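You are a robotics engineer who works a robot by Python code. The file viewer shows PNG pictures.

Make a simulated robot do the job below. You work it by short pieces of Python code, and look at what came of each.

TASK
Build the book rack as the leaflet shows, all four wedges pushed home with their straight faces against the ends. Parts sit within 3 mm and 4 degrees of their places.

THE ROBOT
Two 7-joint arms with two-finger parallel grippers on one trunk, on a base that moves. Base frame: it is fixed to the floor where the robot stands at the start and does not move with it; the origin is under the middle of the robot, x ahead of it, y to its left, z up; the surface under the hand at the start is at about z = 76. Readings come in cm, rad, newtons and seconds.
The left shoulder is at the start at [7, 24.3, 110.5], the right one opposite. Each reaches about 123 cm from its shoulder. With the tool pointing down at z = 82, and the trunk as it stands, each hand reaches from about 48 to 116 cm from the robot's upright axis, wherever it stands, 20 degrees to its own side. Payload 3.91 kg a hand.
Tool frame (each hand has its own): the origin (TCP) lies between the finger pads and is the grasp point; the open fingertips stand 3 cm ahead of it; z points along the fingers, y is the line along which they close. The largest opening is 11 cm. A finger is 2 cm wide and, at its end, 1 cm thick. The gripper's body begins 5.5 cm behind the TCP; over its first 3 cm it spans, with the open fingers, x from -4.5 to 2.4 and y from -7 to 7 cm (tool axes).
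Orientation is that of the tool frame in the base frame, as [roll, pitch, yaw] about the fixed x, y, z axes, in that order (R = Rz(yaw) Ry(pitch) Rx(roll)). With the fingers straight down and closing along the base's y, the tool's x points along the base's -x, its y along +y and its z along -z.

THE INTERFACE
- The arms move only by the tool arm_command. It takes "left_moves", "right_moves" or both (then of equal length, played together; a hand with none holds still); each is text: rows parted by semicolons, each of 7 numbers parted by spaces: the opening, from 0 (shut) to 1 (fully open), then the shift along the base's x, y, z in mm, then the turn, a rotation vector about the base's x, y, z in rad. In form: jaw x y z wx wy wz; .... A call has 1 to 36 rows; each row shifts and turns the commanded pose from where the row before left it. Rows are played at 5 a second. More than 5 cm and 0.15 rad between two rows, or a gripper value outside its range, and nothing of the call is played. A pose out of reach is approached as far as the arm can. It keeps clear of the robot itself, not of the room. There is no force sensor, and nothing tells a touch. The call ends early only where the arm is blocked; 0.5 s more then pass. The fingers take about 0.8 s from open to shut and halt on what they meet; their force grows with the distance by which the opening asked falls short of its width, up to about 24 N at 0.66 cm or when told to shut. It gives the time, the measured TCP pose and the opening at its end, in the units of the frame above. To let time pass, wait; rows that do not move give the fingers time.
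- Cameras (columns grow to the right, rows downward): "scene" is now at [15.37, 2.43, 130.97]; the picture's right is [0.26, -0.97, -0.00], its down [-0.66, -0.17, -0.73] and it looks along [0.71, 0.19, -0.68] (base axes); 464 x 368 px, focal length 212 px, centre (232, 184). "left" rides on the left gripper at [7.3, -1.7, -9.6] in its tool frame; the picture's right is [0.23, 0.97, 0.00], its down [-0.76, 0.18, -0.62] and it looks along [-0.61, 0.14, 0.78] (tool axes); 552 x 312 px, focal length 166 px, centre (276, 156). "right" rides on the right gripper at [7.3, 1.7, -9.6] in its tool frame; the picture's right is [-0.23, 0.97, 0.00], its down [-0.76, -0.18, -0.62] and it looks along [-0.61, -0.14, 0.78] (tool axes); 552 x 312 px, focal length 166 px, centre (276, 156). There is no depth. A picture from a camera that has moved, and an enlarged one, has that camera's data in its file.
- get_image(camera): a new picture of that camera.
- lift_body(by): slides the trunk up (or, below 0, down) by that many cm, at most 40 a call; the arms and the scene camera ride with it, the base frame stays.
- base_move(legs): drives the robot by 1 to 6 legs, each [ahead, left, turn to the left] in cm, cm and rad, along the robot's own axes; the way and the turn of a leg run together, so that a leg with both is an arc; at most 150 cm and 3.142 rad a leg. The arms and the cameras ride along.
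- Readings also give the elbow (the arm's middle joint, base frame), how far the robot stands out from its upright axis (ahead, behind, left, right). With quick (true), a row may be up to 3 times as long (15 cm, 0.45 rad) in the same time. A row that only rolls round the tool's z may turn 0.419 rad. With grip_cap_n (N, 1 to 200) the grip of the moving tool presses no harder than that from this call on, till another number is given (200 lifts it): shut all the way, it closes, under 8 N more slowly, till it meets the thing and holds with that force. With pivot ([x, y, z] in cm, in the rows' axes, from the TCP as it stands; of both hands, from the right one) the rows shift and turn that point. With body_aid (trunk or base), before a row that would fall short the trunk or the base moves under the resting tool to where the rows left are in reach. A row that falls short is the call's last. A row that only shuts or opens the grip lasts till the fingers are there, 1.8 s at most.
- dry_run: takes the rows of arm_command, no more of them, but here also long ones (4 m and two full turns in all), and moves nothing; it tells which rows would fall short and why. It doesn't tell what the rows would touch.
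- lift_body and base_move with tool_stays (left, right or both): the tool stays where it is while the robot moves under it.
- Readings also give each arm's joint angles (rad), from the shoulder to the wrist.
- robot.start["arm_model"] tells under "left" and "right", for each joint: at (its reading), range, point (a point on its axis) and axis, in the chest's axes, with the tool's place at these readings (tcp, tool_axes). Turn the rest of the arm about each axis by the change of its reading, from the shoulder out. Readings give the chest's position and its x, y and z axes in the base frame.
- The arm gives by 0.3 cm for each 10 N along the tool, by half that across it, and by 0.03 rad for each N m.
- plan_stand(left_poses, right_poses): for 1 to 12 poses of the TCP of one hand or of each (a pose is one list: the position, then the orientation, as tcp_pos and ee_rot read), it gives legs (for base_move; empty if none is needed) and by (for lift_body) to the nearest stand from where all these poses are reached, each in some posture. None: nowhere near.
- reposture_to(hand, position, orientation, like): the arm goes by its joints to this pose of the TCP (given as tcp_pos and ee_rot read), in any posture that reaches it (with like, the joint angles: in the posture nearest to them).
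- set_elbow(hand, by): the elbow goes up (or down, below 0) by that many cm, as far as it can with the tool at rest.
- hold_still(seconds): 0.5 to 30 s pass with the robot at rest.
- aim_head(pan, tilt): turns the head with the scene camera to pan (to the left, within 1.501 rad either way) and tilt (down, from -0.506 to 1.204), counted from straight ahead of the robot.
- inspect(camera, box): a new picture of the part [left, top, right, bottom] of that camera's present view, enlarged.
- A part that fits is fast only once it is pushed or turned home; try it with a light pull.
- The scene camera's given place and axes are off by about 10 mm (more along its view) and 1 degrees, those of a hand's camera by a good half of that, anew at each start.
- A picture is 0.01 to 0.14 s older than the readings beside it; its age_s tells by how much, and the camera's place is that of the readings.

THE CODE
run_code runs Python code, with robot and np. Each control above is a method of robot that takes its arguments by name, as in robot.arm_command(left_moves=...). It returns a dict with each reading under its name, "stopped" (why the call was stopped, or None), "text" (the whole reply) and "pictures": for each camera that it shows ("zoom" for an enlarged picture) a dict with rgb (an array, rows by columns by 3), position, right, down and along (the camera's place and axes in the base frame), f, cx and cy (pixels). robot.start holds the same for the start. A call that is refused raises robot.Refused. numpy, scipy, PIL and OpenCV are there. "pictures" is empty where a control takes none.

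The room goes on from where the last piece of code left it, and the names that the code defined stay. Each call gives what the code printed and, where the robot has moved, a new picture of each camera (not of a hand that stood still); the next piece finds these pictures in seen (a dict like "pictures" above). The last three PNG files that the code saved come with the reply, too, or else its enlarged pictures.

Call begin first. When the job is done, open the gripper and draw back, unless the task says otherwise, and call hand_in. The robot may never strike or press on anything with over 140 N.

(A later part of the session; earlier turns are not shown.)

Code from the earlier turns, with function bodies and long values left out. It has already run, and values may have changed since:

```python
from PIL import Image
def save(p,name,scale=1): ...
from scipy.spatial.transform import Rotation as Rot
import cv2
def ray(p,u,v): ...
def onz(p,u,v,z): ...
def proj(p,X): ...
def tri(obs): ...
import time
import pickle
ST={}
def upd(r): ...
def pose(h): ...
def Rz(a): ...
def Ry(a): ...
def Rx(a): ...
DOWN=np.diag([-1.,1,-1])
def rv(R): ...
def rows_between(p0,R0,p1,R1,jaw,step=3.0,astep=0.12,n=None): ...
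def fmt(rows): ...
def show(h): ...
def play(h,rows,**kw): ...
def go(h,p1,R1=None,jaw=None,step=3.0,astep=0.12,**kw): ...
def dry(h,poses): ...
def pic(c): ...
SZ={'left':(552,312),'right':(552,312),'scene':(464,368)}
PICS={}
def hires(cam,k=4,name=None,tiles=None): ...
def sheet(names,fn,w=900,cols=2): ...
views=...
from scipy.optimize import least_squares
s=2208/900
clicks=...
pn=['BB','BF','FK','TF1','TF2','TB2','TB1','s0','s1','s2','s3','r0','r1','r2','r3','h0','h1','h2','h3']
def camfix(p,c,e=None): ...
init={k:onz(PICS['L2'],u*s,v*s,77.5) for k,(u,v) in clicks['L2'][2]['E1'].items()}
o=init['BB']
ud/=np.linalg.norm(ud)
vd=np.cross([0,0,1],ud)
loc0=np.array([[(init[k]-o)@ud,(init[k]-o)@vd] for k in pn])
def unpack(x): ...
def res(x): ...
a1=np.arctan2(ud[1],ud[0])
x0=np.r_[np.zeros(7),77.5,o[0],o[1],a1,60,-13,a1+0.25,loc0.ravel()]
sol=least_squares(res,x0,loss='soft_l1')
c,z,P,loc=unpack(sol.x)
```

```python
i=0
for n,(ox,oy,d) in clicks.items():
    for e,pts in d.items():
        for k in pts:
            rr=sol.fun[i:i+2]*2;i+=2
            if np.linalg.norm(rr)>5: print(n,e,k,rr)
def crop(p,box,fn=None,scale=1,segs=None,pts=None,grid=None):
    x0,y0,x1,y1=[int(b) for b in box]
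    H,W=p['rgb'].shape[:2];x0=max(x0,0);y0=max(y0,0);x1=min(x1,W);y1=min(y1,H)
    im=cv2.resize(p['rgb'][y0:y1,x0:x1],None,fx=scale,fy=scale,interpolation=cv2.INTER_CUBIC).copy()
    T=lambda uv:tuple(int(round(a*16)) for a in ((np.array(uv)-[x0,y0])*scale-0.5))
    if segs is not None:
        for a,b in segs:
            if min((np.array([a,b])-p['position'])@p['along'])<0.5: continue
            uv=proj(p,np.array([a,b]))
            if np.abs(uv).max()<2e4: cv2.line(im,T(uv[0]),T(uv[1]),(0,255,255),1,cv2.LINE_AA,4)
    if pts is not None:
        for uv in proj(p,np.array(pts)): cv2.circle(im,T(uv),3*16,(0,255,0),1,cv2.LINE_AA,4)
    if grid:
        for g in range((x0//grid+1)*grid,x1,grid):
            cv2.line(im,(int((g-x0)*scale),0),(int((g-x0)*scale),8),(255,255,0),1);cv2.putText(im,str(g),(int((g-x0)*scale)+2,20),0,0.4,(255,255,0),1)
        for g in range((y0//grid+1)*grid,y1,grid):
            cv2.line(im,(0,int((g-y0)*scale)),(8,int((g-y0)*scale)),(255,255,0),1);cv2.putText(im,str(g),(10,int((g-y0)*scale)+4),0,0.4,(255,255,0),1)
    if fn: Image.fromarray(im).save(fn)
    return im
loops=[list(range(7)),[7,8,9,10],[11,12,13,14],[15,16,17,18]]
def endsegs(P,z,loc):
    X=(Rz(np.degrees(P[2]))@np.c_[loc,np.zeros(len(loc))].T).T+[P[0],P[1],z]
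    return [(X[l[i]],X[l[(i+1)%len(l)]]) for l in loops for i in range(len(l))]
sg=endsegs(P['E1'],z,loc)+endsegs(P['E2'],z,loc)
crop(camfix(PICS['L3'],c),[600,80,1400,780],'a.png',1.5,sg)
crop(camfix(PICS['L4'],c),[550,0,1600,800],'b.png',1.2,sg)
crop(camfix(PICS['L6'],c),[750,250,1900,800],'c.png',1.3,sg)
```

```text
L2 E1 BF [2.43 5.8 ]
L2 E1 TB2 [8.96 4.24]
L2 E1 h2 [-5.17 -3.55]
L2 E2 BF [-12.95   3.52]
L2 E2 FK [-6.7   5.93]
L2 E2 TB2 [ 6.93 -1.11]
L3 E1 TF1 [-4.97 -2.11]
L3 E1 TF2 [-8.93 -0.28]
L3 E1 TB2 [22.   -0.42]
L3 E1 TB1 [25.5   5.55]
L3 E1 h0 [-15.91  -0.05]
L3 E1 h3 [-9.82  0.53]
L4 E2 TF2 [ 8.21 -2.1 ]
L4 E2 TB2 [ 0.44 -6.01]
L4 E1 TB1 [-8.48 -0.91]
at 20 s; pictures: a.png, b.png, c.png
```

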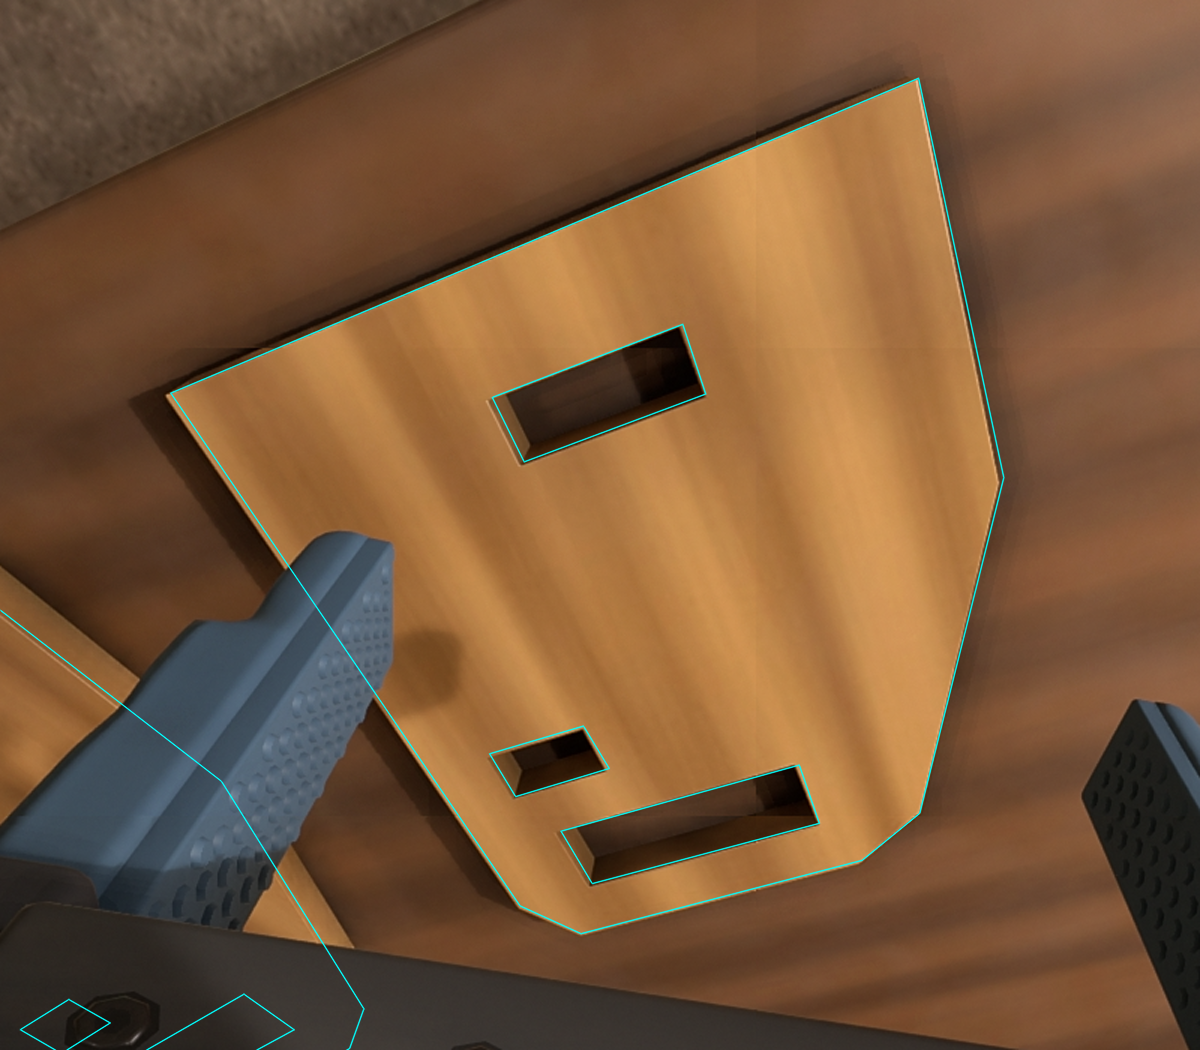

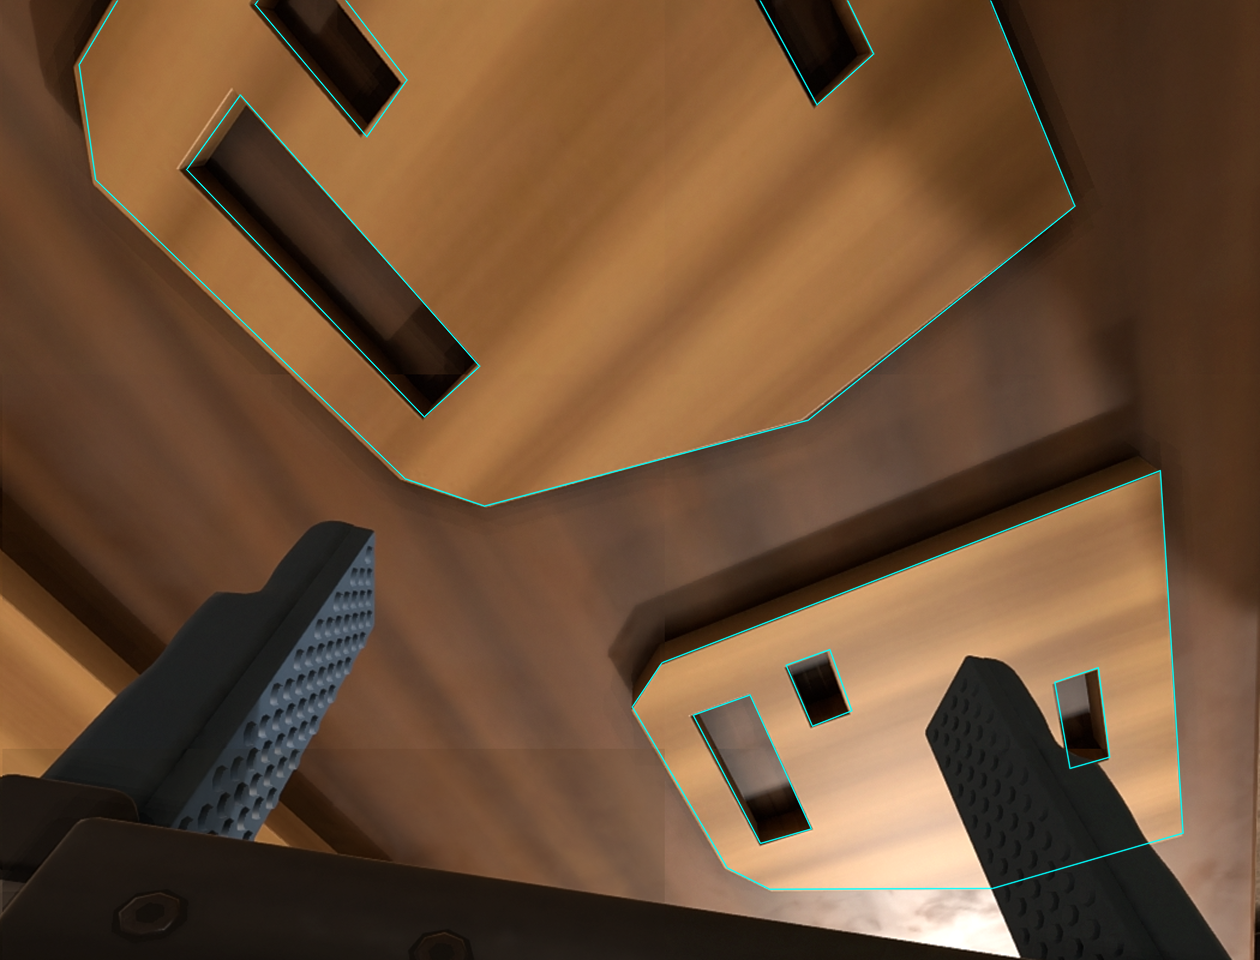

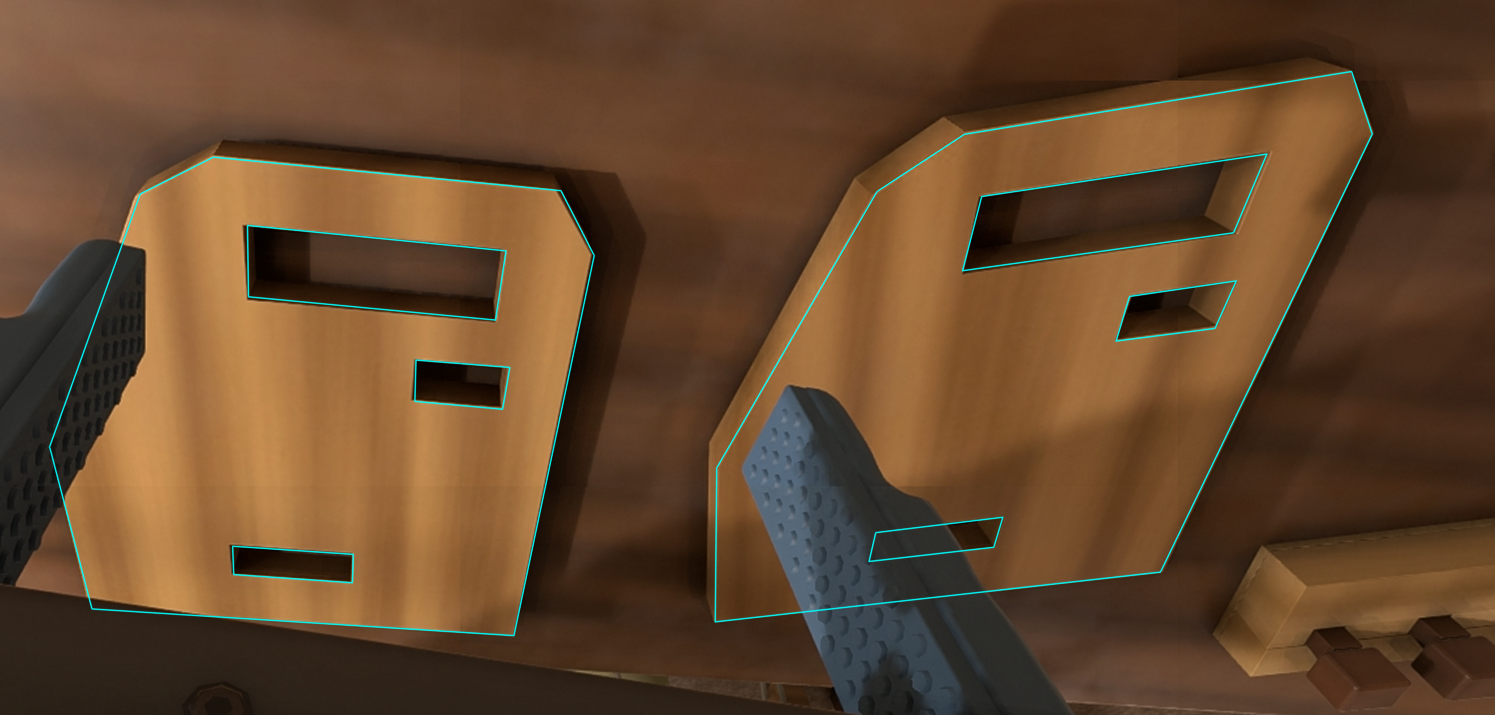

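```python
views=[('L7',[90,12,94],Rz(90)@DOWN),('L8',[90,10,94],Rz(0)@DOWN),('L9',[90,24,92],Rz(-30)@DOWN),('L10',[68,52,92],Rz(20)@DOWN),('L11',[66,68,94],Rz(60)@DOWN)]
r=dry('left',[(p,R) for n,p,R in views])
if 'every row' in r['text']:
  for n,p,R in views:
    if n=='L10': go('left',[72,30,96],DOWN)
    r=go('left',p,R)
    if r['stopped']: break
    upd(robot.hold_still(seconds=0.5))
    hires('left',4,n)
  show('left')
  sheet(['L7','L8','L9','L10','L11'],'a.png')
```

```text
every row is in reach
left err [-0.04 -0.1   0.3 ] [ 0.23 -0.15 -0.13] w 11.0
left err [ 0.05  0.13 -0.22] [ 0.26  0.34 -0.26] w 11.0
left err [0.   0.23 0.13] [-0.11 -0.    0.11] w 11.0
left err [ 0.   -0.32  0.12] [ 0.26 -0.34  0.09] w 11.0
left err [-0.13  0.21 -0.19] [-0.51  0.3  -0.31] w 11.0
left err [ 0.2   0.16 -0.05] [0.13 0.23 0.25] w 11.0
left p [66.19 68.15 93.95] rpy [ 179.68    0.11 -119.86] w 11.0 q [1.379, 1.464, -1.311, 1.738, -1.587, 1.641, -1.822] elb [16.47, 77.56, 110.42]
at 36 s; pictures: scene, left, a.png
```

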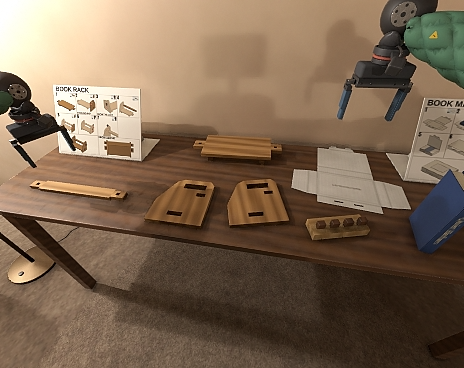

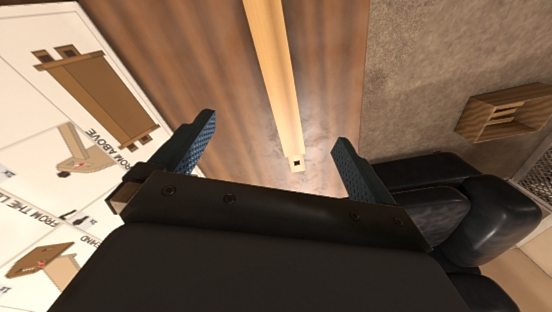

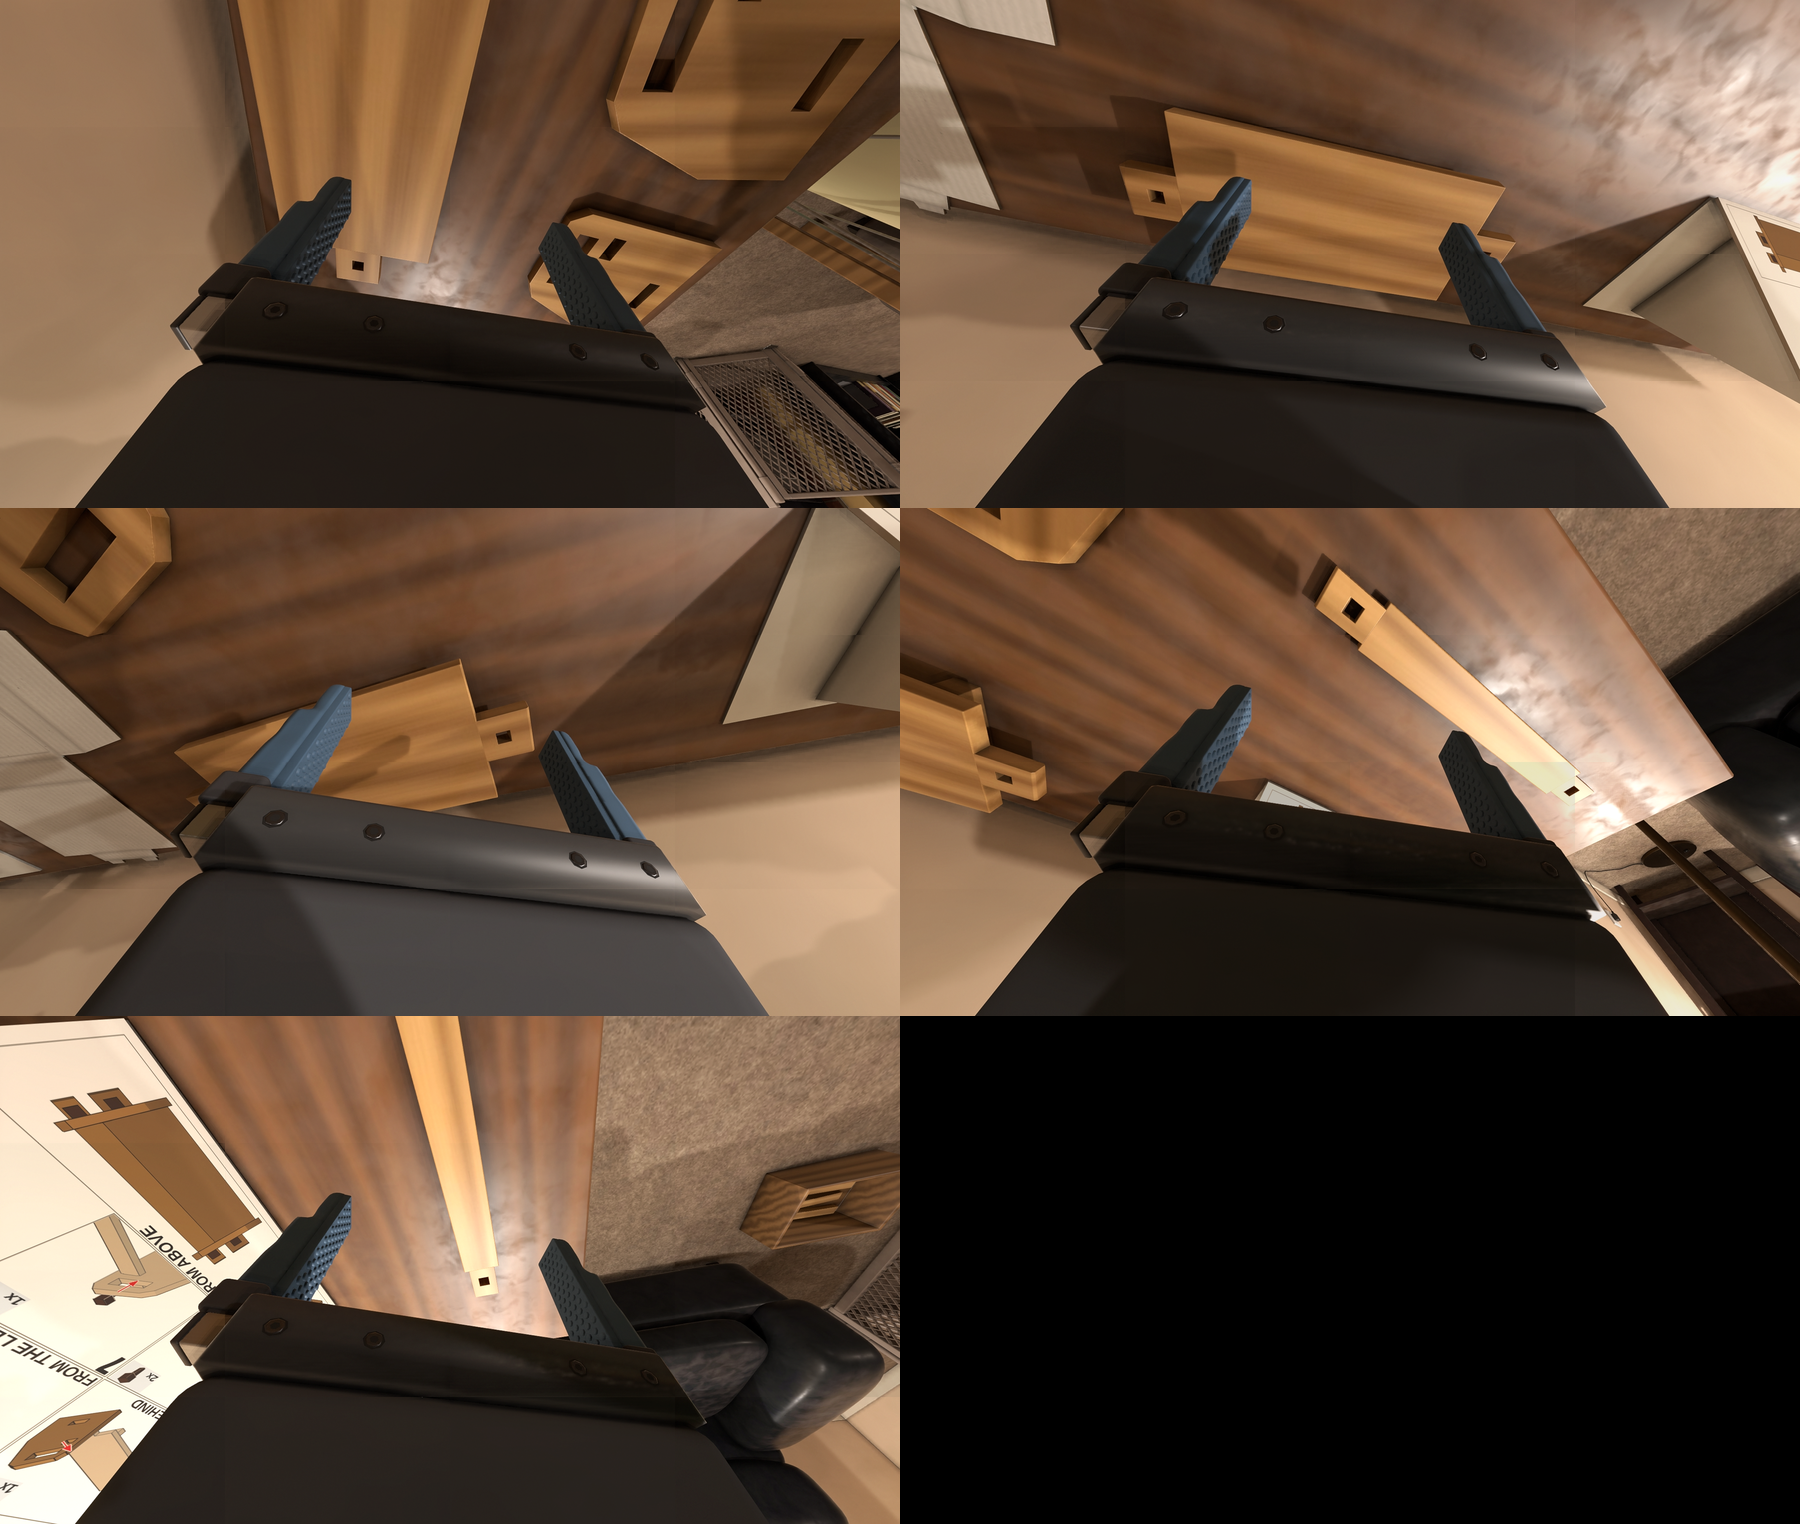

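```python
views=[('R1',[64,-6,94],DOWN),('R2',[58,-26,91],Rz(15)@DOWN),('R3',[56,-22,91],Rz(-70)@DOWN),('R4',[70,-2,93],Rz(-90)@DOWN),('R5',[74,-2,94],Rz(-170)@DOWN),('R6',[60,-26,91],Rz(-170)@DOWN),('R7',[90,-8,93],Rz(10)@DOWN)]
r=dry('right',[(p,R) for n,p,R in views[:6]])
if 'every row' in r['text']:
  for n,p,R in views:
    if n=='R7': go('right',[72,-15,96],Rz(-80)@DOWN)
    r=go('right',p,R)
    if r['stopped']: break
    upd(robot.hold_still(seconds=0.5))
    hires('right',4,n); print(ST['right_elbow'])
  show('right')
  sheet([v[0] for v in views],'a.png')
```

```text
every row is in reach
right err [ 0.15 -0.04  0.02] [-0.15  0.11 -0.02] w 11.0
[51.87, -54.8, 107.49]
right err [-0.13 -0.05  0.15] [ 0.62 -0.19  0.16] w 11.0
[34.24, -70.91, 107.32]
right err [-0.03 -0.05 -0.12] [ 0.09  0.43 -0.05] w 11.0
[37.25, -68.7, 106.09]
right err [ 0.03 -0.07  0.01] [-0.4  -0.26  0.18] w 11.0
[54.28, -49.68, 105.25]
right err [-0.04 -0.04 -0.01] [ 0.11 -0.1  -0.15] w 11.0
[55.32, -48.06, 105.05]
right err [ 0.07  0.07 -0.18] [ 0.23 -0.13 -0.03] w 11.0
[35.82, -69.8, 104.61]
right err [ 0.06 -0.12  0.2 ] [-0.22  0.23  0.04] w 11.0
right err [-0.1   0.16 -0.19] [-0.21  0.31  0.  ] w 11.0
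[56.67, -46.04, 107.09]
right p [89.86 -7.84 92.83] rpy [-179.85   -0.23 -170.05] w 11.0 q [1.484, 0.48, -1.395, 1.428, -1.672, 1.689, -2.381] elb [56.67, -46.04, 107.09]
at 62 s; pictures: scene, right
```

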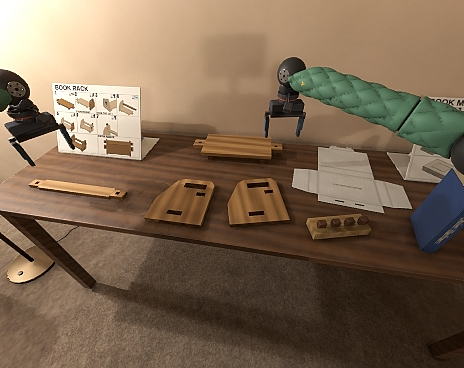

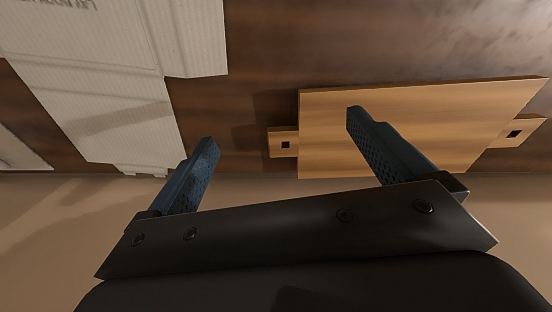

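View /workdir/runs/start0/a.png

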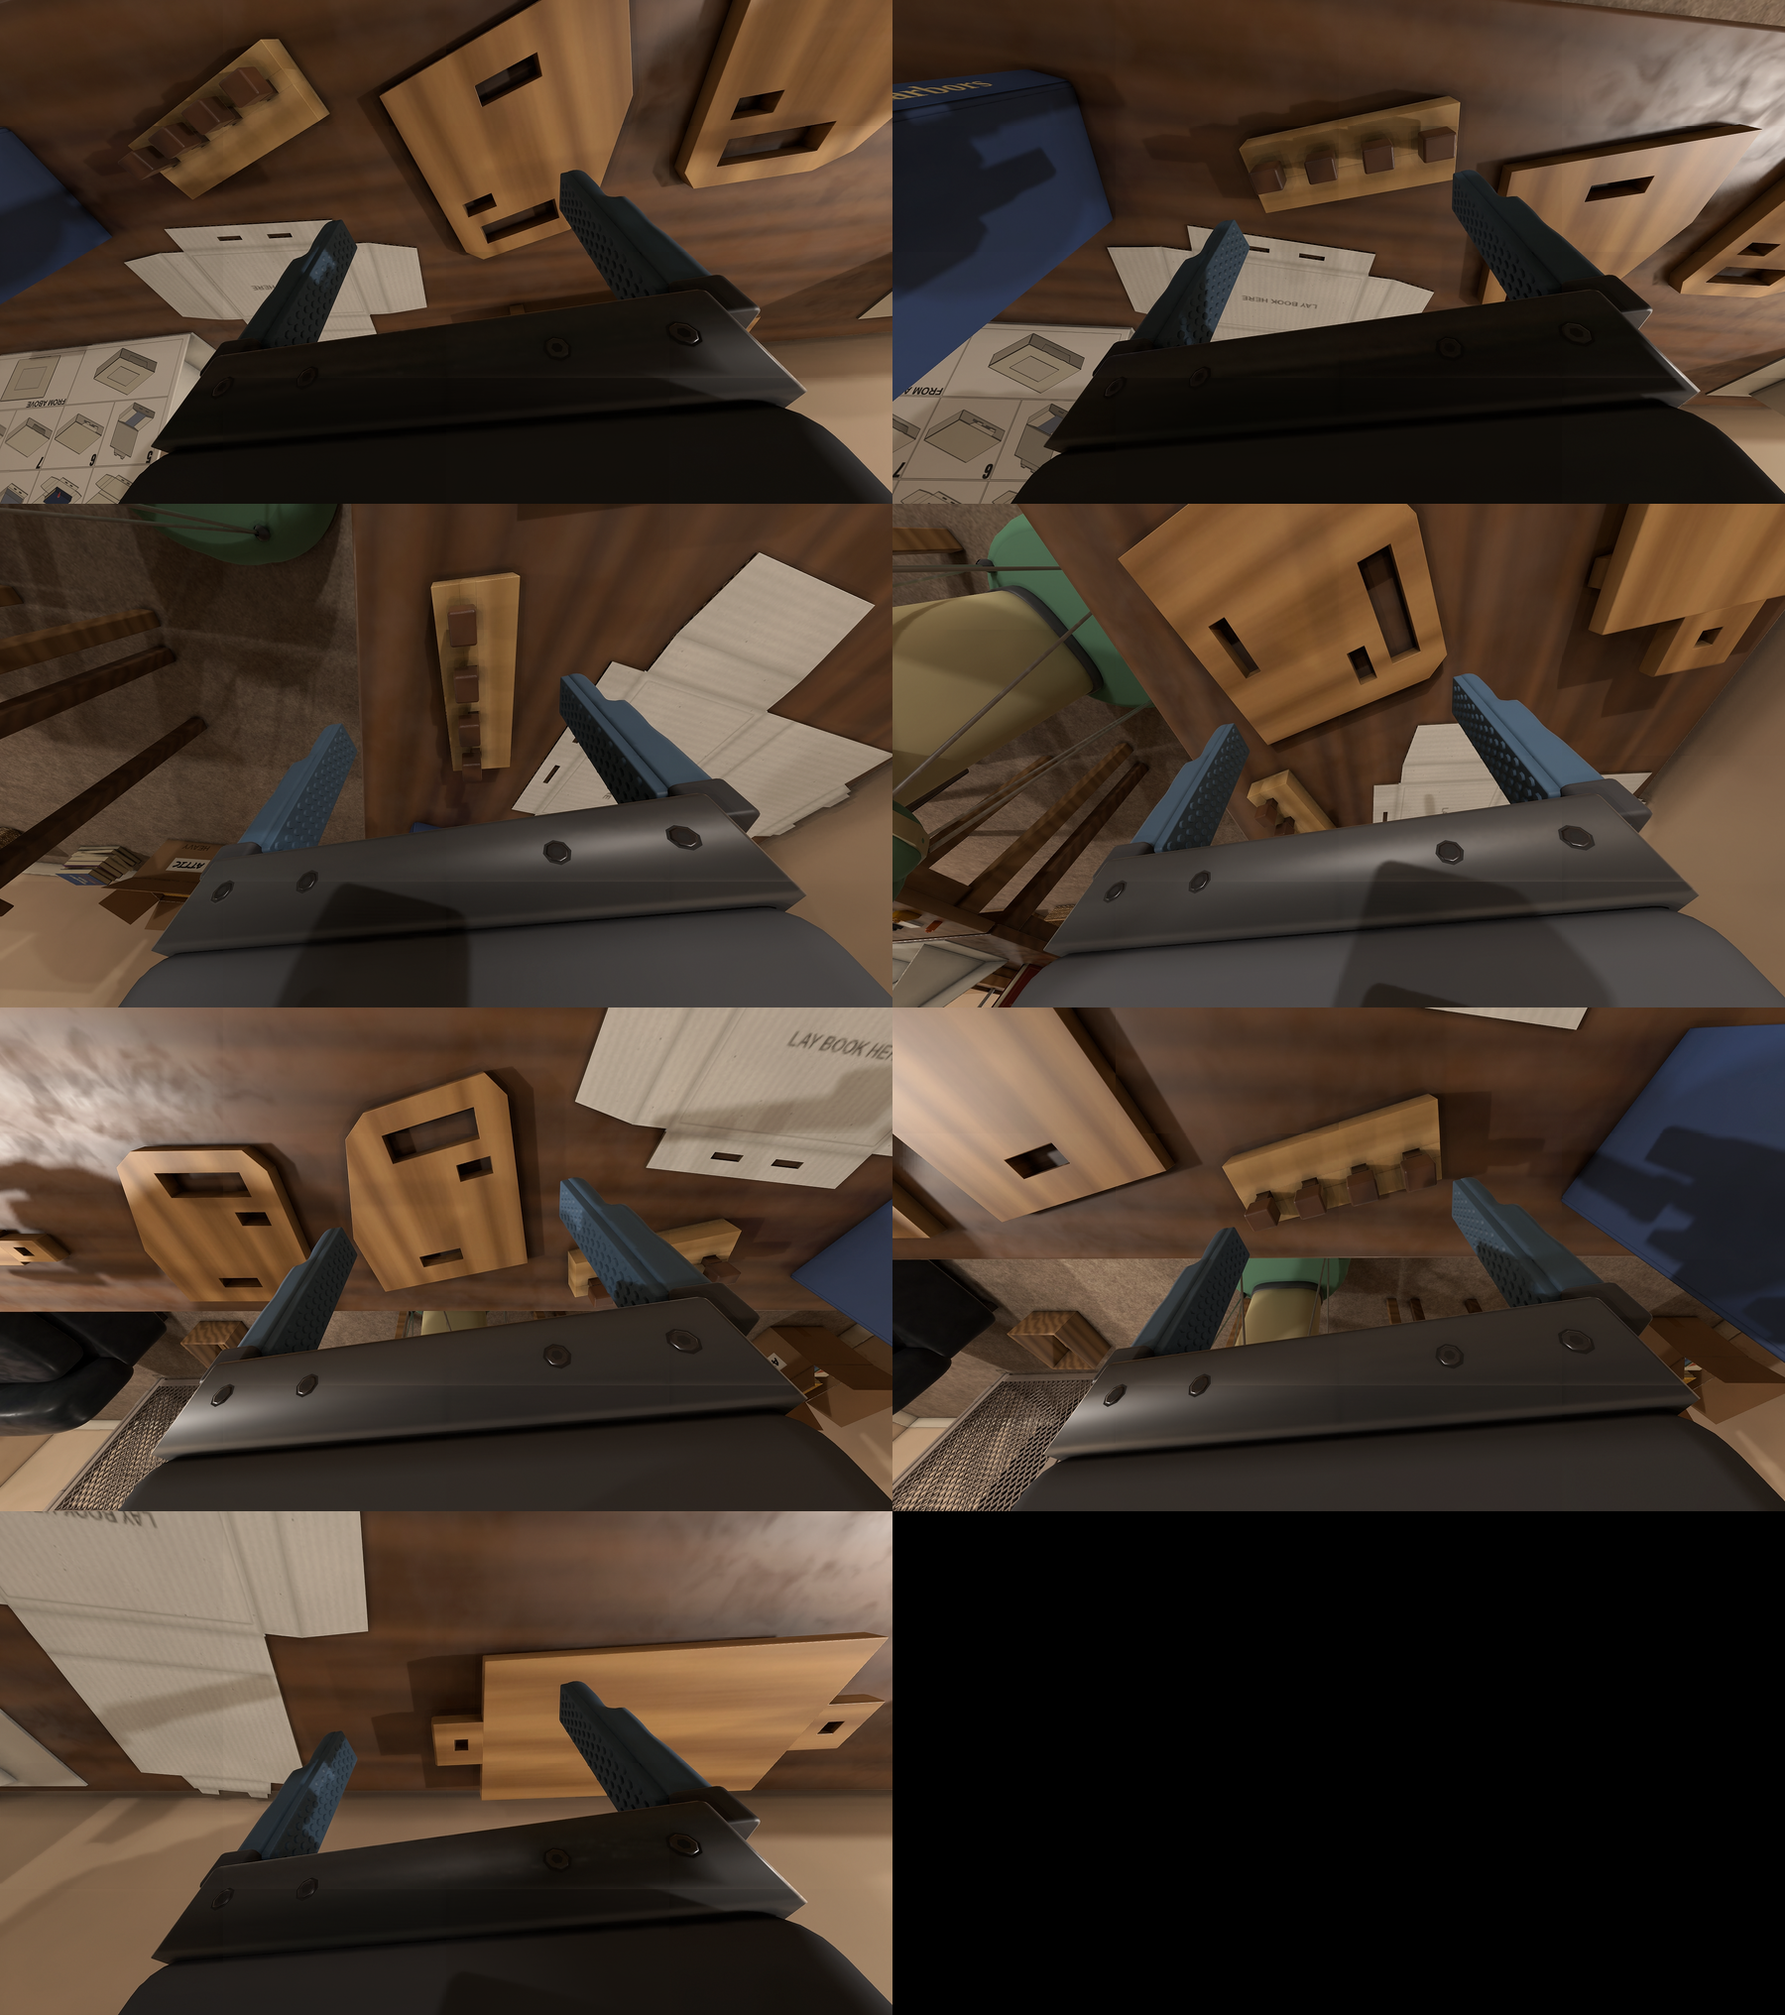

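```python
from scipy.ndimage import map_coordinates, gaussian_filter
def rect(u0,u1,v0,v1): return np.array([[u0,v0],[u1,v0],[u1,v1],[u0,v1]],float)
# end: u to the back (0 = shelf slot centre), v up from the bottom edge, w = face A normal (0 = mid plane)
D={'e_b':10.,'e_f':-9.,'e_k':8.95,'e_t1u':-4.4,'e_t1v':19.2,'e_t2u':-2.05,'e_h':20.55,'e_b2u':8.6,'e_b1v':18.55,'s_w':5.1,'s_0':2.73,'s_1':4.43,'r_0u':4.6,'r_1u':7.9,'r_0':12.3,'r_1':14.1,'h_0u':-1.2,'h_1u':7.2,'h_0':15.93,'h_1':18.46,'e_t':1.4,
   'sh_L':28.,'sh_b':7.5,'sh_f':-7.5,'sh_tw':4.8,'sh_tl':4.5,'sh_t':1.5,'sh_z':4.3,'sh_h0':1.3,'sh_h1':2.6,'sh_hw':1.2,
   'ra_L':28.,'ra_w':4.4,'ra_tw':3.,'ra_tl':4.5,'ra_t':1.5,'ra_h0':1.3,'ra_h1':2.6,'ra_hw':1.2,'tab':75.5}
def m_end(d):
    o=np.array([[d['e_b'],0],[d['e_b'],d['e_b1v']],[d['e_b2u'],d['e_h']],[d['e_t2u'],d['e_h']],[d['e_t1u'],d['e_t1v']],[d['e_f'],d['e_k']],[d['e_f'],0]])
    return [([o,rect(-d['s_w']/2,d['s_w']/2,d['s_0'],d['s_1']),rect(d['r_0u'],d['r_1u'],d['r_0'],d['r_1']),rect(d['h_0u'],d['h_1u'],d['h_0'],d['h_1'])],-d['e_t']/2,d['e_t']/2)]
def board(L,f,b,tw,tl,h0,h1,hw):
    L=L/2;t=tw/2
    o=np.array([[f,-L],[-t,-L],[-t,-L-tl],[t,-L-tl],[t,-L],[b,-L],[b,L],[t,L],[t,L+tl],[-t,L+tl],[-t,L],[f,L]])
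    return [o,rect(-hw/2,hw/2,L+h0,L+h1),rect(-hw/2,hw/2,-L-h1,-L-h0)]
# shelf: u back, v left, w up from the table
def m_shelf(d): return [(board(d['sh_L'],d['sh_f'],d['sh_b'],d['sh_tw'],d['sh_tl'],d['sh_h0'],d['sh_h1'],d['sh_hw']),d['sh_z']-d['sh_t'],d['sh_z'])]
def m_rail(d): return [(board(d['ra_L'],-d['ra_w']/2,d['ra_w']/2,d['ra_tw'],d['ra_tl'],d['ra_h0'],d['ra_h1'],d['ra_hw']),-d['ra_t']/2,d['ra_t']/2)]
MODEL={'E':m_end,'S':m_shelf,'R':m_rail}
def edges_of(prisms):
    A=[];B=[];K=[]
    for loops,w0,w1 in prisms:
        for l in loops:
            n=len(l);l2=np.roll(l,-1,0);o=np.ones((n,1))
            A+=[np.c_[l,o*w1],np.c_[l,o*w0],np.c_[l,o*w0]];B+=[np.c_[l2,o*w1],np.c_[l2,o*w0],np.c_[l,o*w1]];K+=[1]*n+[0]*n+[2]*n
    return np.vstack(A),np.vstack(B),np.array(K)
def inpoly(P,l):
    x,y=P[...,0],P[...,1];ins=np.zeros(x.shape,bool)
    for (x0,y0),(x1,y1) in zip(l,np.roll(l,-1,0)):
        if y0==y1: continue
        ins^=((y0>y)!=(y1>y))&(x<(x1-x0)*(y-y0)/(y1-y0)+x0)
    return ins
def occluded(C,X,prisms,T,eps=0.12):
    t,R=T;C=(C-t)@R;X=(X-t)@R;dv=C-X;Ln=np.linalg.norm(dv,axis=1);dv=dv/Ln[:,None];occ=np.zeros(len(X),bool)
    for loops,w0,w1 in prisms:
        dz=np.where(np.abs(dv[:,2])<1e-6,1e-6,dv[:,2])
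        a=(w0+.01-X[:,2])/dz;b=(w1-.01-X[:,2])/dz
        lo=np.maximum(np.minimum(a,b),eps);hi=np.minimum(np.maximum(a,b),Ln)
        s_=lo[:,None]+(hi-lo)[:,None]*np.linspace(0,1,16)**2
        Pp=X[:,None,:]+dv[:,None,:]*s_[...,None]
        ins=inpoly(Pp,loops[0])
        for l in loops[1:]: ins&=~inpoly(Pp,l)
        occ|=ins.any(1)&(hi>lo)
    return occ
BODY={'left':np.array([[165,330],[195,280],[215,258],[275,258],[278,276],[660,328],[712,415],[830,508],[70,508],[185,365]])/900,
      'right':np.array([[148,452],[208,343],[235,335],[670,290],[672,272],[735,272],[772,312],[762,335],[818,395],[900,470],[900,508],[115,508]])/900}
def stpose(st,h): return np.array(st[h+'_tcp_pos'],float), Rot.from_euler('xyz',st[h+'_ee_rot']).as_matrix()
def fingerboxes(w):
    out=[]
    for sg in(1,-1):
        out.append(np.array([[x,sg*(w/2+y),z] for x in(-1.15,1.15) for y,z in((-.1,3.15),(1.1,3.15),(2.0,0),(2.4,-5.5),(-.1,-5.5))]))
    return out
def gmask(q):
    H,W=q['rgb'].shape[:2];m=np.zeros((H,W),np.uint8)
    if q['cam'] in BODY: cv2.fillPoly(m,[np.int32(BODY[q['cam']]*W)],1)
    for h in('left','right'):
        t,R=stpose(q['st'],h);bx=fingerboxes(q['st'][h+'_grip_width'])
        if h!=q['cam']: bx.append(np.array([[x,y,z] for x in(-4.5,8) for y in(-7.5,7.5) for z in(-5.5,-22)]))
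        for b in bx:
            X=b@R.T+t
            if ((X-q['position'])@q['along']).min()>0.5: cv2.fillConvexPoly(m,cv2.convexHull(np.int32(np.clip(proj(q,X),-2e4,2e4))),1)
    return cv2.dilate(m,np.ones((9,9),np.uint8))>0
CAL={'left':np.array(c),'right':np.zeros(7),'scene':np.zeros(7)}
VE={}
def cam(n,cal=None,e=None):
    p=PICS[n] if isinstance(n,str) else n
    if e is None and isinstance(n,str): e=VE.get(n)
    return camfix(p,CAL[p['cam']] if cal is None else cal,e)
def samples(q,objs,d,ds=0.35,only=None,kinds=(0,1,2),sel=None):
    m=gmask(q);H,W=m.shape;out=[]
    for name,T in objs.items():
        if only is not None and name not in only: continue
        A,B,K=edges_of(MODEL[name[0]](d));ei=[];tt=[]
        for i in range(len(A)):
            if K[i] not in kinds: continue
            Ln=np.linalg.norm(B[i]-A[i]);n=int(np.clip(Ln/ds,3,24))
            if Ln<0.35: continue
            mg=min(0.18/Ln,0.3)
            ei+=[i]*n;tt+=list(np.linspace(mg,1-mg,n))
        ei=np.array(ei);tt=np.array(tt)
        Xl=A[ei]+(B-A)[ei]*tt[:,None];X=Xl@T[1].T+T[0];Tn=(B-A)[ei]@T[1].T;Tn/=np.linalg.norm(Tn,axis=1)[:,None]
        ok=(X-q['position'])@q['along']>2
        if sel is not None: ok&=sel(name,Xl,X)
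        uv=proj(q,X);ok&=(uv[:,0]>15)&(uv[:,0]<W-15)&(uv[:,1]>15)&(uv[:,1]<H-15)
        ok[ok]&=~m[uv[ok,1].astype(int),uv[ok,0].astype(int)]
        for n2,T2 in objs.items(): ok[ok]&=~occluded(q['position'],X[ok],MODEL[n2[0]](d),T2)
        tg=proj(q,X+Tn*0.05)-uv;ln=np.linalg.norm(tg,axis=1);tg/=ln[:,None]+1e-9
        if ok.any(): out.append(dict(name=name,ei=ei[ok],t=tt[ok],uv=uv[ok],tg=tg[ok],X=X[ok],K=K[ei[ok]]))
    return out
GI={}
def match(n,S,W,thr=2.0):
    if n not in GI or GI[n][0] is not PICS[n]['rgb']:
        if len(GI)>24: GI.pop(next(iter(GI)))
        GI[n]=(PICS[n]['rgb'],cv2.GaussianBlur(np.log(PICS[n]['rgb'].astype(np.float32)+20)*100,(0,0),0.8))
    im=GI[n][1]
    for s_ in S:
        nr=np.c_[-s_['tg'][:,1],s_['tg'][:,0]];off=np.arange(-W-1.5,W+1.6,0.5);al=np.arange(-4,4.1,2)
        Pp=s_['uv'][:,None,None,:]+nr[:,None,None,:]*off[None,:,None,None]+s_['tg'][:,None,None,:]*al[None,None,:,None]-0.5
        pr=np.stack([map_coordinates(im[...,ch],[Pp[...,1],Pp[...,0]],order=1,mode='nearest').mean(2) for ch in range(3)],-1)
        g=np.linalg.norm(pr[:,4:]-pr[:,:-4],axis=2)/2/1.7;o=off[2:-2]
        pk=np.zeros_like(g);pk[:,1:-1]=g[:,1:-1]*((g[:,1:-1]>=g[:,2:])&(g[:,1:-1]>g[:,:-2]))
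        i=np.argmax(np.minimum(pk,15)*np.exp(-0.5*(o/(0.7*W))**2),1);i=np.clip(i,1,len(o)-2);r_=np.arange(len(i))
        a,b,cc=g[r_,i-1],g[r_,i],g[r_,i+1];dd=np.clip((a-cc)/(2*(a-2*b+cc)-1e-9),-1,1)*0.5
        s_['m']=s_['uv']+nr*(o[i]+dd)[:,None];s_['n']=nr;s_['w']=np.where(pk[r_,i]>thr,np.minimum(b/6,1),0)
    return S
def fit(views,objf,x,free,Ws=(10,6,4,3),dfree=(),calfree=(),vfree=False,only=None,kinds=(0,1,2),prior=None,sel=None,verbose=True,vs=(0.04,0.0015)):
    """objf(x,d,view)->{name:(t,R)}; x dict of arrays; free keys of x; updates D, CAL, VE in place"""
    for W in Ws:
        SS={n:match(n,samples(cam(n),objf(x,D,n),D,only=only,kinds=kinds,sel=sel),W) for n in views}
        v0=np.concatenate([np.atleast_1d(x[k]) for k in free]+[[D[k] for k in dfree]]+[CAL[k] for k in calfree]+([VE.get(n,np.zeros(6)) for n in views] if vfree else []))
        def un(v):
            xx=dict(x);d=dict(D);cal=dict(CAL);ve=dict(VE);i=0
            for k in free: m=len(np.atleast_1d(x[k]));xx[k]=v[i:i+m];i+=m
            for k in dfree: d[k]=v[i];i+=1
            for k in calfree: cal[k]=v[i:i+7];i+=7
            if vfree:
                for n in views: ve[n]=v[i:i+6];i+=6
            return xx,d,cal,ve
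        def rs(v,det=False):
            xx,d,cal,ve=un(v);out=[];ed={};per={}
            for n in views:
                q=camfix(PICS[n],cal[PICS[n]['cam']],ve.get(n));ob=objf(xx,d,n)
                for s_ in SS[n]:
                    k=s_['name'][0]
                    if k not in ed: ed[k]=edges_of(MODEL[k](d))
                    A,B,_=ed[k];T=ob[s_['name']]
                    X=(A[s_['ei']]+(B-A)[s_['ei']]*s_['t'][:,None])@T[1].T+T[0]
                    e=((proj(q,X)-s_['m'])*s_['n']).sum(1)
                    if det: per[n,s_['name']]=(int((s_['w']>0).sum()),round(float(np.median(np.abs(e[s_['w']>0]))),2) if (s_['w']>0).any() else None)
                    sc=max(W/5,0.8);out.append(np.sign(e)*sc*np.sqrt(np.log1p((e/sc)**2))*np.sqrt(s_['w'])*0.5)
            if det: return per
            for k in calfree: out.append(cal[k]/np.array([1,1,1,.02,.02,.02,.002]))
            if vfree:
                for n in views: out.append(ve[n]/np.array([vs[0]]*3+[vs[1]]*3))
            out.append([(d[k]-D[k])/0.5 for k in dfree])
            for k in free: out.append((np.atleast_1d(xx[k])-np.atleast_1d(x[k]))/3)
            if prior: out.append(prior(xx,d))
            return np.concatenate(out)
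        v=v0.astype(float);r0=rs(v)
        for it in range(5):
            J=np.array([(rs(v+np.eye(len(v))[i]*1e-4)-r0)/1e-4 for i in range(len(v))]).T
            st_=-np.linalg.solve(J.T@J+1e-6*np.eye(len(v)),J.T@r0)
            for a in(1,.5,.25,.1):
                r1=rs(v+a*st_)
                if r1@r1<r0@r0: v=v+a*st_;break
            else: break
            done=r0@r0-r1@r1<1e-3*(r0@r0);r0=r1
            if done: break
        per=rs(v,True);xx,d,cal,ve=un(v);x.update(xx);D.update(d);CAL.update(cal);VE.update(ve)
    if verbose: print({'%s/%s'%k:v for k,v in per.items()})
    return x
def overlay(n,objs,fn=None,box=None,scale=None,only=None,pad=40,maxw=1300,pts=None):
    q=cam(n);S=samples(q,objs,D,ds=0.15,only=only);uv=np.vstack([s_['uv'] for s_ in S])
    if box is None: box=[*(uv.min(0)-pad),*(uv.max(0)+pad)]
    box=[max(0,int(box[0])),max(0,int(box[1])),int(box[2]),int(box[3])]
    if scale is None: scale=min(maxw/(box[2]-box[0]),maxw*0.75/(box[3]-box[1]),4)
    im=crop(q,box,None,scale,pts=pts)
    for a in (uv-box[:2])*scale-0.5: cv2.circle(im,(int(a[0]*16),int(a[1]*16)),14,(0,255,255),-1,cv2.LINE_AA,4)
    if fn: Image.fromarray(im).save(fn)
    return im
def flat(v,z): return (np.array([v[0],v[1],z]),Rz(np.degrees(v[2])))
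X0={}
for e in('E1','E2'):
    X0[e]=np.r_[P[e][:2]+Rz(np.degrees(P[e][2]))[:2,:2]@[-10,0],P[e][2]]
qq=cam('L8');print([onz(qq,u*s,v*s,79.8) for u,v in[(1166-900,111),(1505-900,187),(1437-900,300)]])
qq=cam('L9');print([onz(qq,u*s,(v-508)*s,79.8) for u,v in[(174,751),(461,662),(497,797),(529,707),(533,748)]])
qq=cam('L10');print([onz(qq,(u-900)*s,(v-508)*s,77) for u,v in[(1338,566),(1316,606),(1394,604),(1360,650),(1577,770),(1592,790),(1353,609),(1572,790)]])
print('table edges',[onz(cam('L9'),u*s,(v-508)*s,75.5) for u,v in[(530,790),(890,728)]],[onz(cam('L10'),(u-900)*s,(v-508)*s,75.5) for u,v in[(1550,510),(1733,775)]],[onz(cam('L2'),u*s,v*s,75.5) for u,v in[(440,2),(890,188)]])
```

```text
[array([89.88, -5.16, 79.8 ]), array([89.61, 24.46, 79.8 ]), array([105.4 ,  24.73,  79.8 ])]
[array([89.81, -4.98, 79.8 ]), array([89.47, 24.8 , 79.8 ]), array([105.49,  24.81,  79.8 ]), array([95.02, 29.6 , 79.8 ]), array([99.67, 29.49, 79.8 ])]
[array([62.72, 47.3 , 77.  ]), array([65.88, 47.19, 77.  ]), array([62.38, 52.3 , 77.  ]), array([66.73, 52.02, 77.  ]), array([63.92, 81.23, 77.  ]), array([64.7 , 86.01, 77.  ]), array([64.44, 49.77, 77.  ]), array([66.07, 83.89, 77.  ])]
table edges [array([109.96,  29.1 ,  75.5 ]), array([111.77,  69.24,  75.5 ])] [array([51.81, 58.2 , 75.5 ]), array([ 53.62, 100.85,  75.5 ])] [array([50.44, 16.66, 75.5 ]), array([53.45, 67.05, 75.5 ])]
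at 62 s; pictures: none, as the robot has not moved
```

```python
D.update(sh_L=29.7,sh_b=8.0,sh_f=-7.9,sh_tw=4.7,sh_tl=4.8,ra_L=29.5,ra_tl=4.8,ra_tw=3.1,sh_h0=1.5,sh_h1=2.8,ra_h0=1.6,ra_h1=2.9)
X0['S']=np.array([97.5,9.85,0.005]);X0['R']=np.array([65.3,66.9,np.radians(-2.8)])
def objs0(x,d,n=None):
    return {'E1':flat(x['E1'],d['tab']+d['e_t']/2),'E2':flat(x['E2'],d['tab']+d['e_t']/2),'S':flat(x['S'],d['tab']),'R':flat(x['R'],d['tab']+d['ra_t']/2)}
# first guess for the right camera from a few picks on E2
ob=objs0(X0,D);Eo=m_end(D)[0][0]
def W_(T,u,v,w): return T[1]@np.array([u,v,w])+T[0]
pk=[('R1',(384,97),'E2',0),('R1',(637,95),'E2',5),('R1',(485,261),'E2',2),('R5',(511,1104-1016),'E2',1),('R5',(489,1081-1016),'E2',2),('R5',(531,1274-1016),'E2',0),('R5',(389,1302-1016),'E2',6),('R5',(132,1160-1016),'E1',3),('R4',(1128-900,563-508),'E2',6),('R4',(1279-900,750-508),'E2',0),('R4',(1458-900,660-508),'E2',2)]
def rr(cc): return np.concatenate([(proj(cam(n,np.r_[cc,0]),W_(ob[e],*Eo[0][i],.7))[0]-np.array(uv)*s)/2 for n,uv,e,i in pk]+[cc/np.array([.6,.6,.6,.01,.01,.01])])
so=least_squares(rr,np.zeros(6),loss='soft_l1');print(so.x,so.fun);CAL['right']=np.r_[so.x,0]
t=time.time()
LV=['L%d'%i for i in range(1,12)];RV=['R1','R2','R4','R5','R6','R7']
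fit(LV+RV,objs0,X0,['E1','E2','S','R'],Ws=(12,8),dfree=[k for k in D if k not in('e_t','sh_t','ra_t')],calfree=['left','right'],kinds=(1,))
print(time.time()-t)
print(X0,{k:round(v,2) for k,v in D.items()},CAL)
overlay('L9',objs0(X0,D),'a.png',only=['S']);overlay('R7',objs0(X0,D),'b.png',only=['S']);overlay('L10',objs0(X0,D),'c.png',only=['R']);
```

```text
[-0.   -0.26  0.79 -0.    0.   -0.01] [-6.16 -0.65 -5.23  0.13 -1.4   0.65  1.33 -1.1   2.05 -1.24  1.56 -1.5   0.39 -0.2  -0.   -0.38  0.64  2.78 -1.4   2.3  -0.07  2.79 -0.01 -0.43  1.31 -0.45
  0.07 -0.55]
{'L1/E1': (180, 0.77), 'L1/E2': (164, 0.28), 'L1/S': (27, 0.79), 'L1/R': (85, 1.32), 'L2/E1': (246, 1.82), 'L2/E2': (157, 2.36), 'L2/R': (132, 2.56), 'L3/E1': (249, 0.22), 'L3/E2': (48, 1.07), 'L3/R': (71, 0.72), 'L4/E1': (201, 0.57), 'L4/E2': (183, 0.56), 'L4/S': (99, 2.61), 'L5/E1': (200, 1.87), 'L5/E2': (81, 0.5), 'L5/S': (80, 0.51), 'L6/E1': (193, 0.79), 'L6/E2': (211, 2.53), 'L6/R': (80, 2.29), 'L7/E1': (116, 1.11), 'L7/E2': (157, 0.85), 'L7/S': (92, 0.61), 'L8/S': (136, 1.3), 'L9/E2': (92, 1.58), 'L9/S': (107, 1.51), 'L10/E1': (31, 2.15), 'L10/S': (91, 0.41), 'L10/R': (140, 0.77), 'L11/R': (90, 0.51), 'R1/E1': (146, 0.63), 'R1/E2': (214, 1.03), 'R2/E1': (105, 0.88), 'R2/E2': (92, 1.05), 'R4/E2': (219, 0.6), 'R4/S': (75, 2.02), 'R5/E1': (232, 0.77), 'R5/E2': (248, 0.69), 'R5/R': (48, 1.06), 'R6/E1': (8, 3.66), 'R6/E2': (94, 5.83), 'R7/S': (192, 1.03)}
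32.55227780342102
{'E1': array([54.55, 26.52, -1.61]), 'E2': array([57.44, -1.15, -1.35]), 'S': array([97.86,  9.92,  0.01]), 'R': array([65.47, 66.91, -0.05])} {'e_b': np.float64(9.98), 'e_f': np.float64(-8.99), 'e_k': np.float64(9.05), 'e_t1u': np.float64(-4.48), 'e_t1v': np.float64(19.01), 'e_t2u': np.float64(-1.99), 'e_h': np.float64(20.49), 'e_b2u': np.float64(8.48), 'e_b1v': np.float64(18.51), 's_w': np.float64(5.09), 's_0': np.float64(2.76), 's_1': np.float64(4.47), 'r_0u': np.float64(4.55), 'r_1u': np.float64(7.8), 'r_0': np.float64(12.37), 'r_1': np.float64(14.07), 'h_0u': np.float64(-1.18), 'h_1u': np.float64(7.16), 'h_0': np.float64(15.81), 'h_1': np.float64(18.41), 'e_t': 1.4, 'sh_L': np.float64(29.96), 'sh_b': np.float64(7.97), 'sh_f': np.float64(-7.98), 'sh_tw': np.float64(4.98), 'sh_tl': np.float64(4.69), 'sh_t': 1.5, 'sh_z': np.float64(4.05), 'sh_h0': np.float64(1.39), 'sh_h1': np.float64(2.75), 'sh_hw': np.float64(1.29), 'ra_L': np.float64(29.91), 'ra_w': np.float64(4.32), 'ra_tw': np.float64(3.18), 'ra_tl': np.float64(4.67), 'ra_t': 1.5, 'ra_h0': np.float64(1.48), 'ra_h1': np.float64(2.8), 'ra_hw': np.float64(1.28), 'tab': np.float64(76.01)} {'left': array([-0.31,  0.05, -0.45,  0.  ,  0.  ,  0.  , -0.  ]), 'right': array([-0.02, -0.14,  0.57, -0.01, -0.  , -0.  ,  0.  ]), 'scene': array([0., 0., 0., 0., 0., 0., 0.])}
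at 62 s; pictures: a.png, b.png, c.png
```

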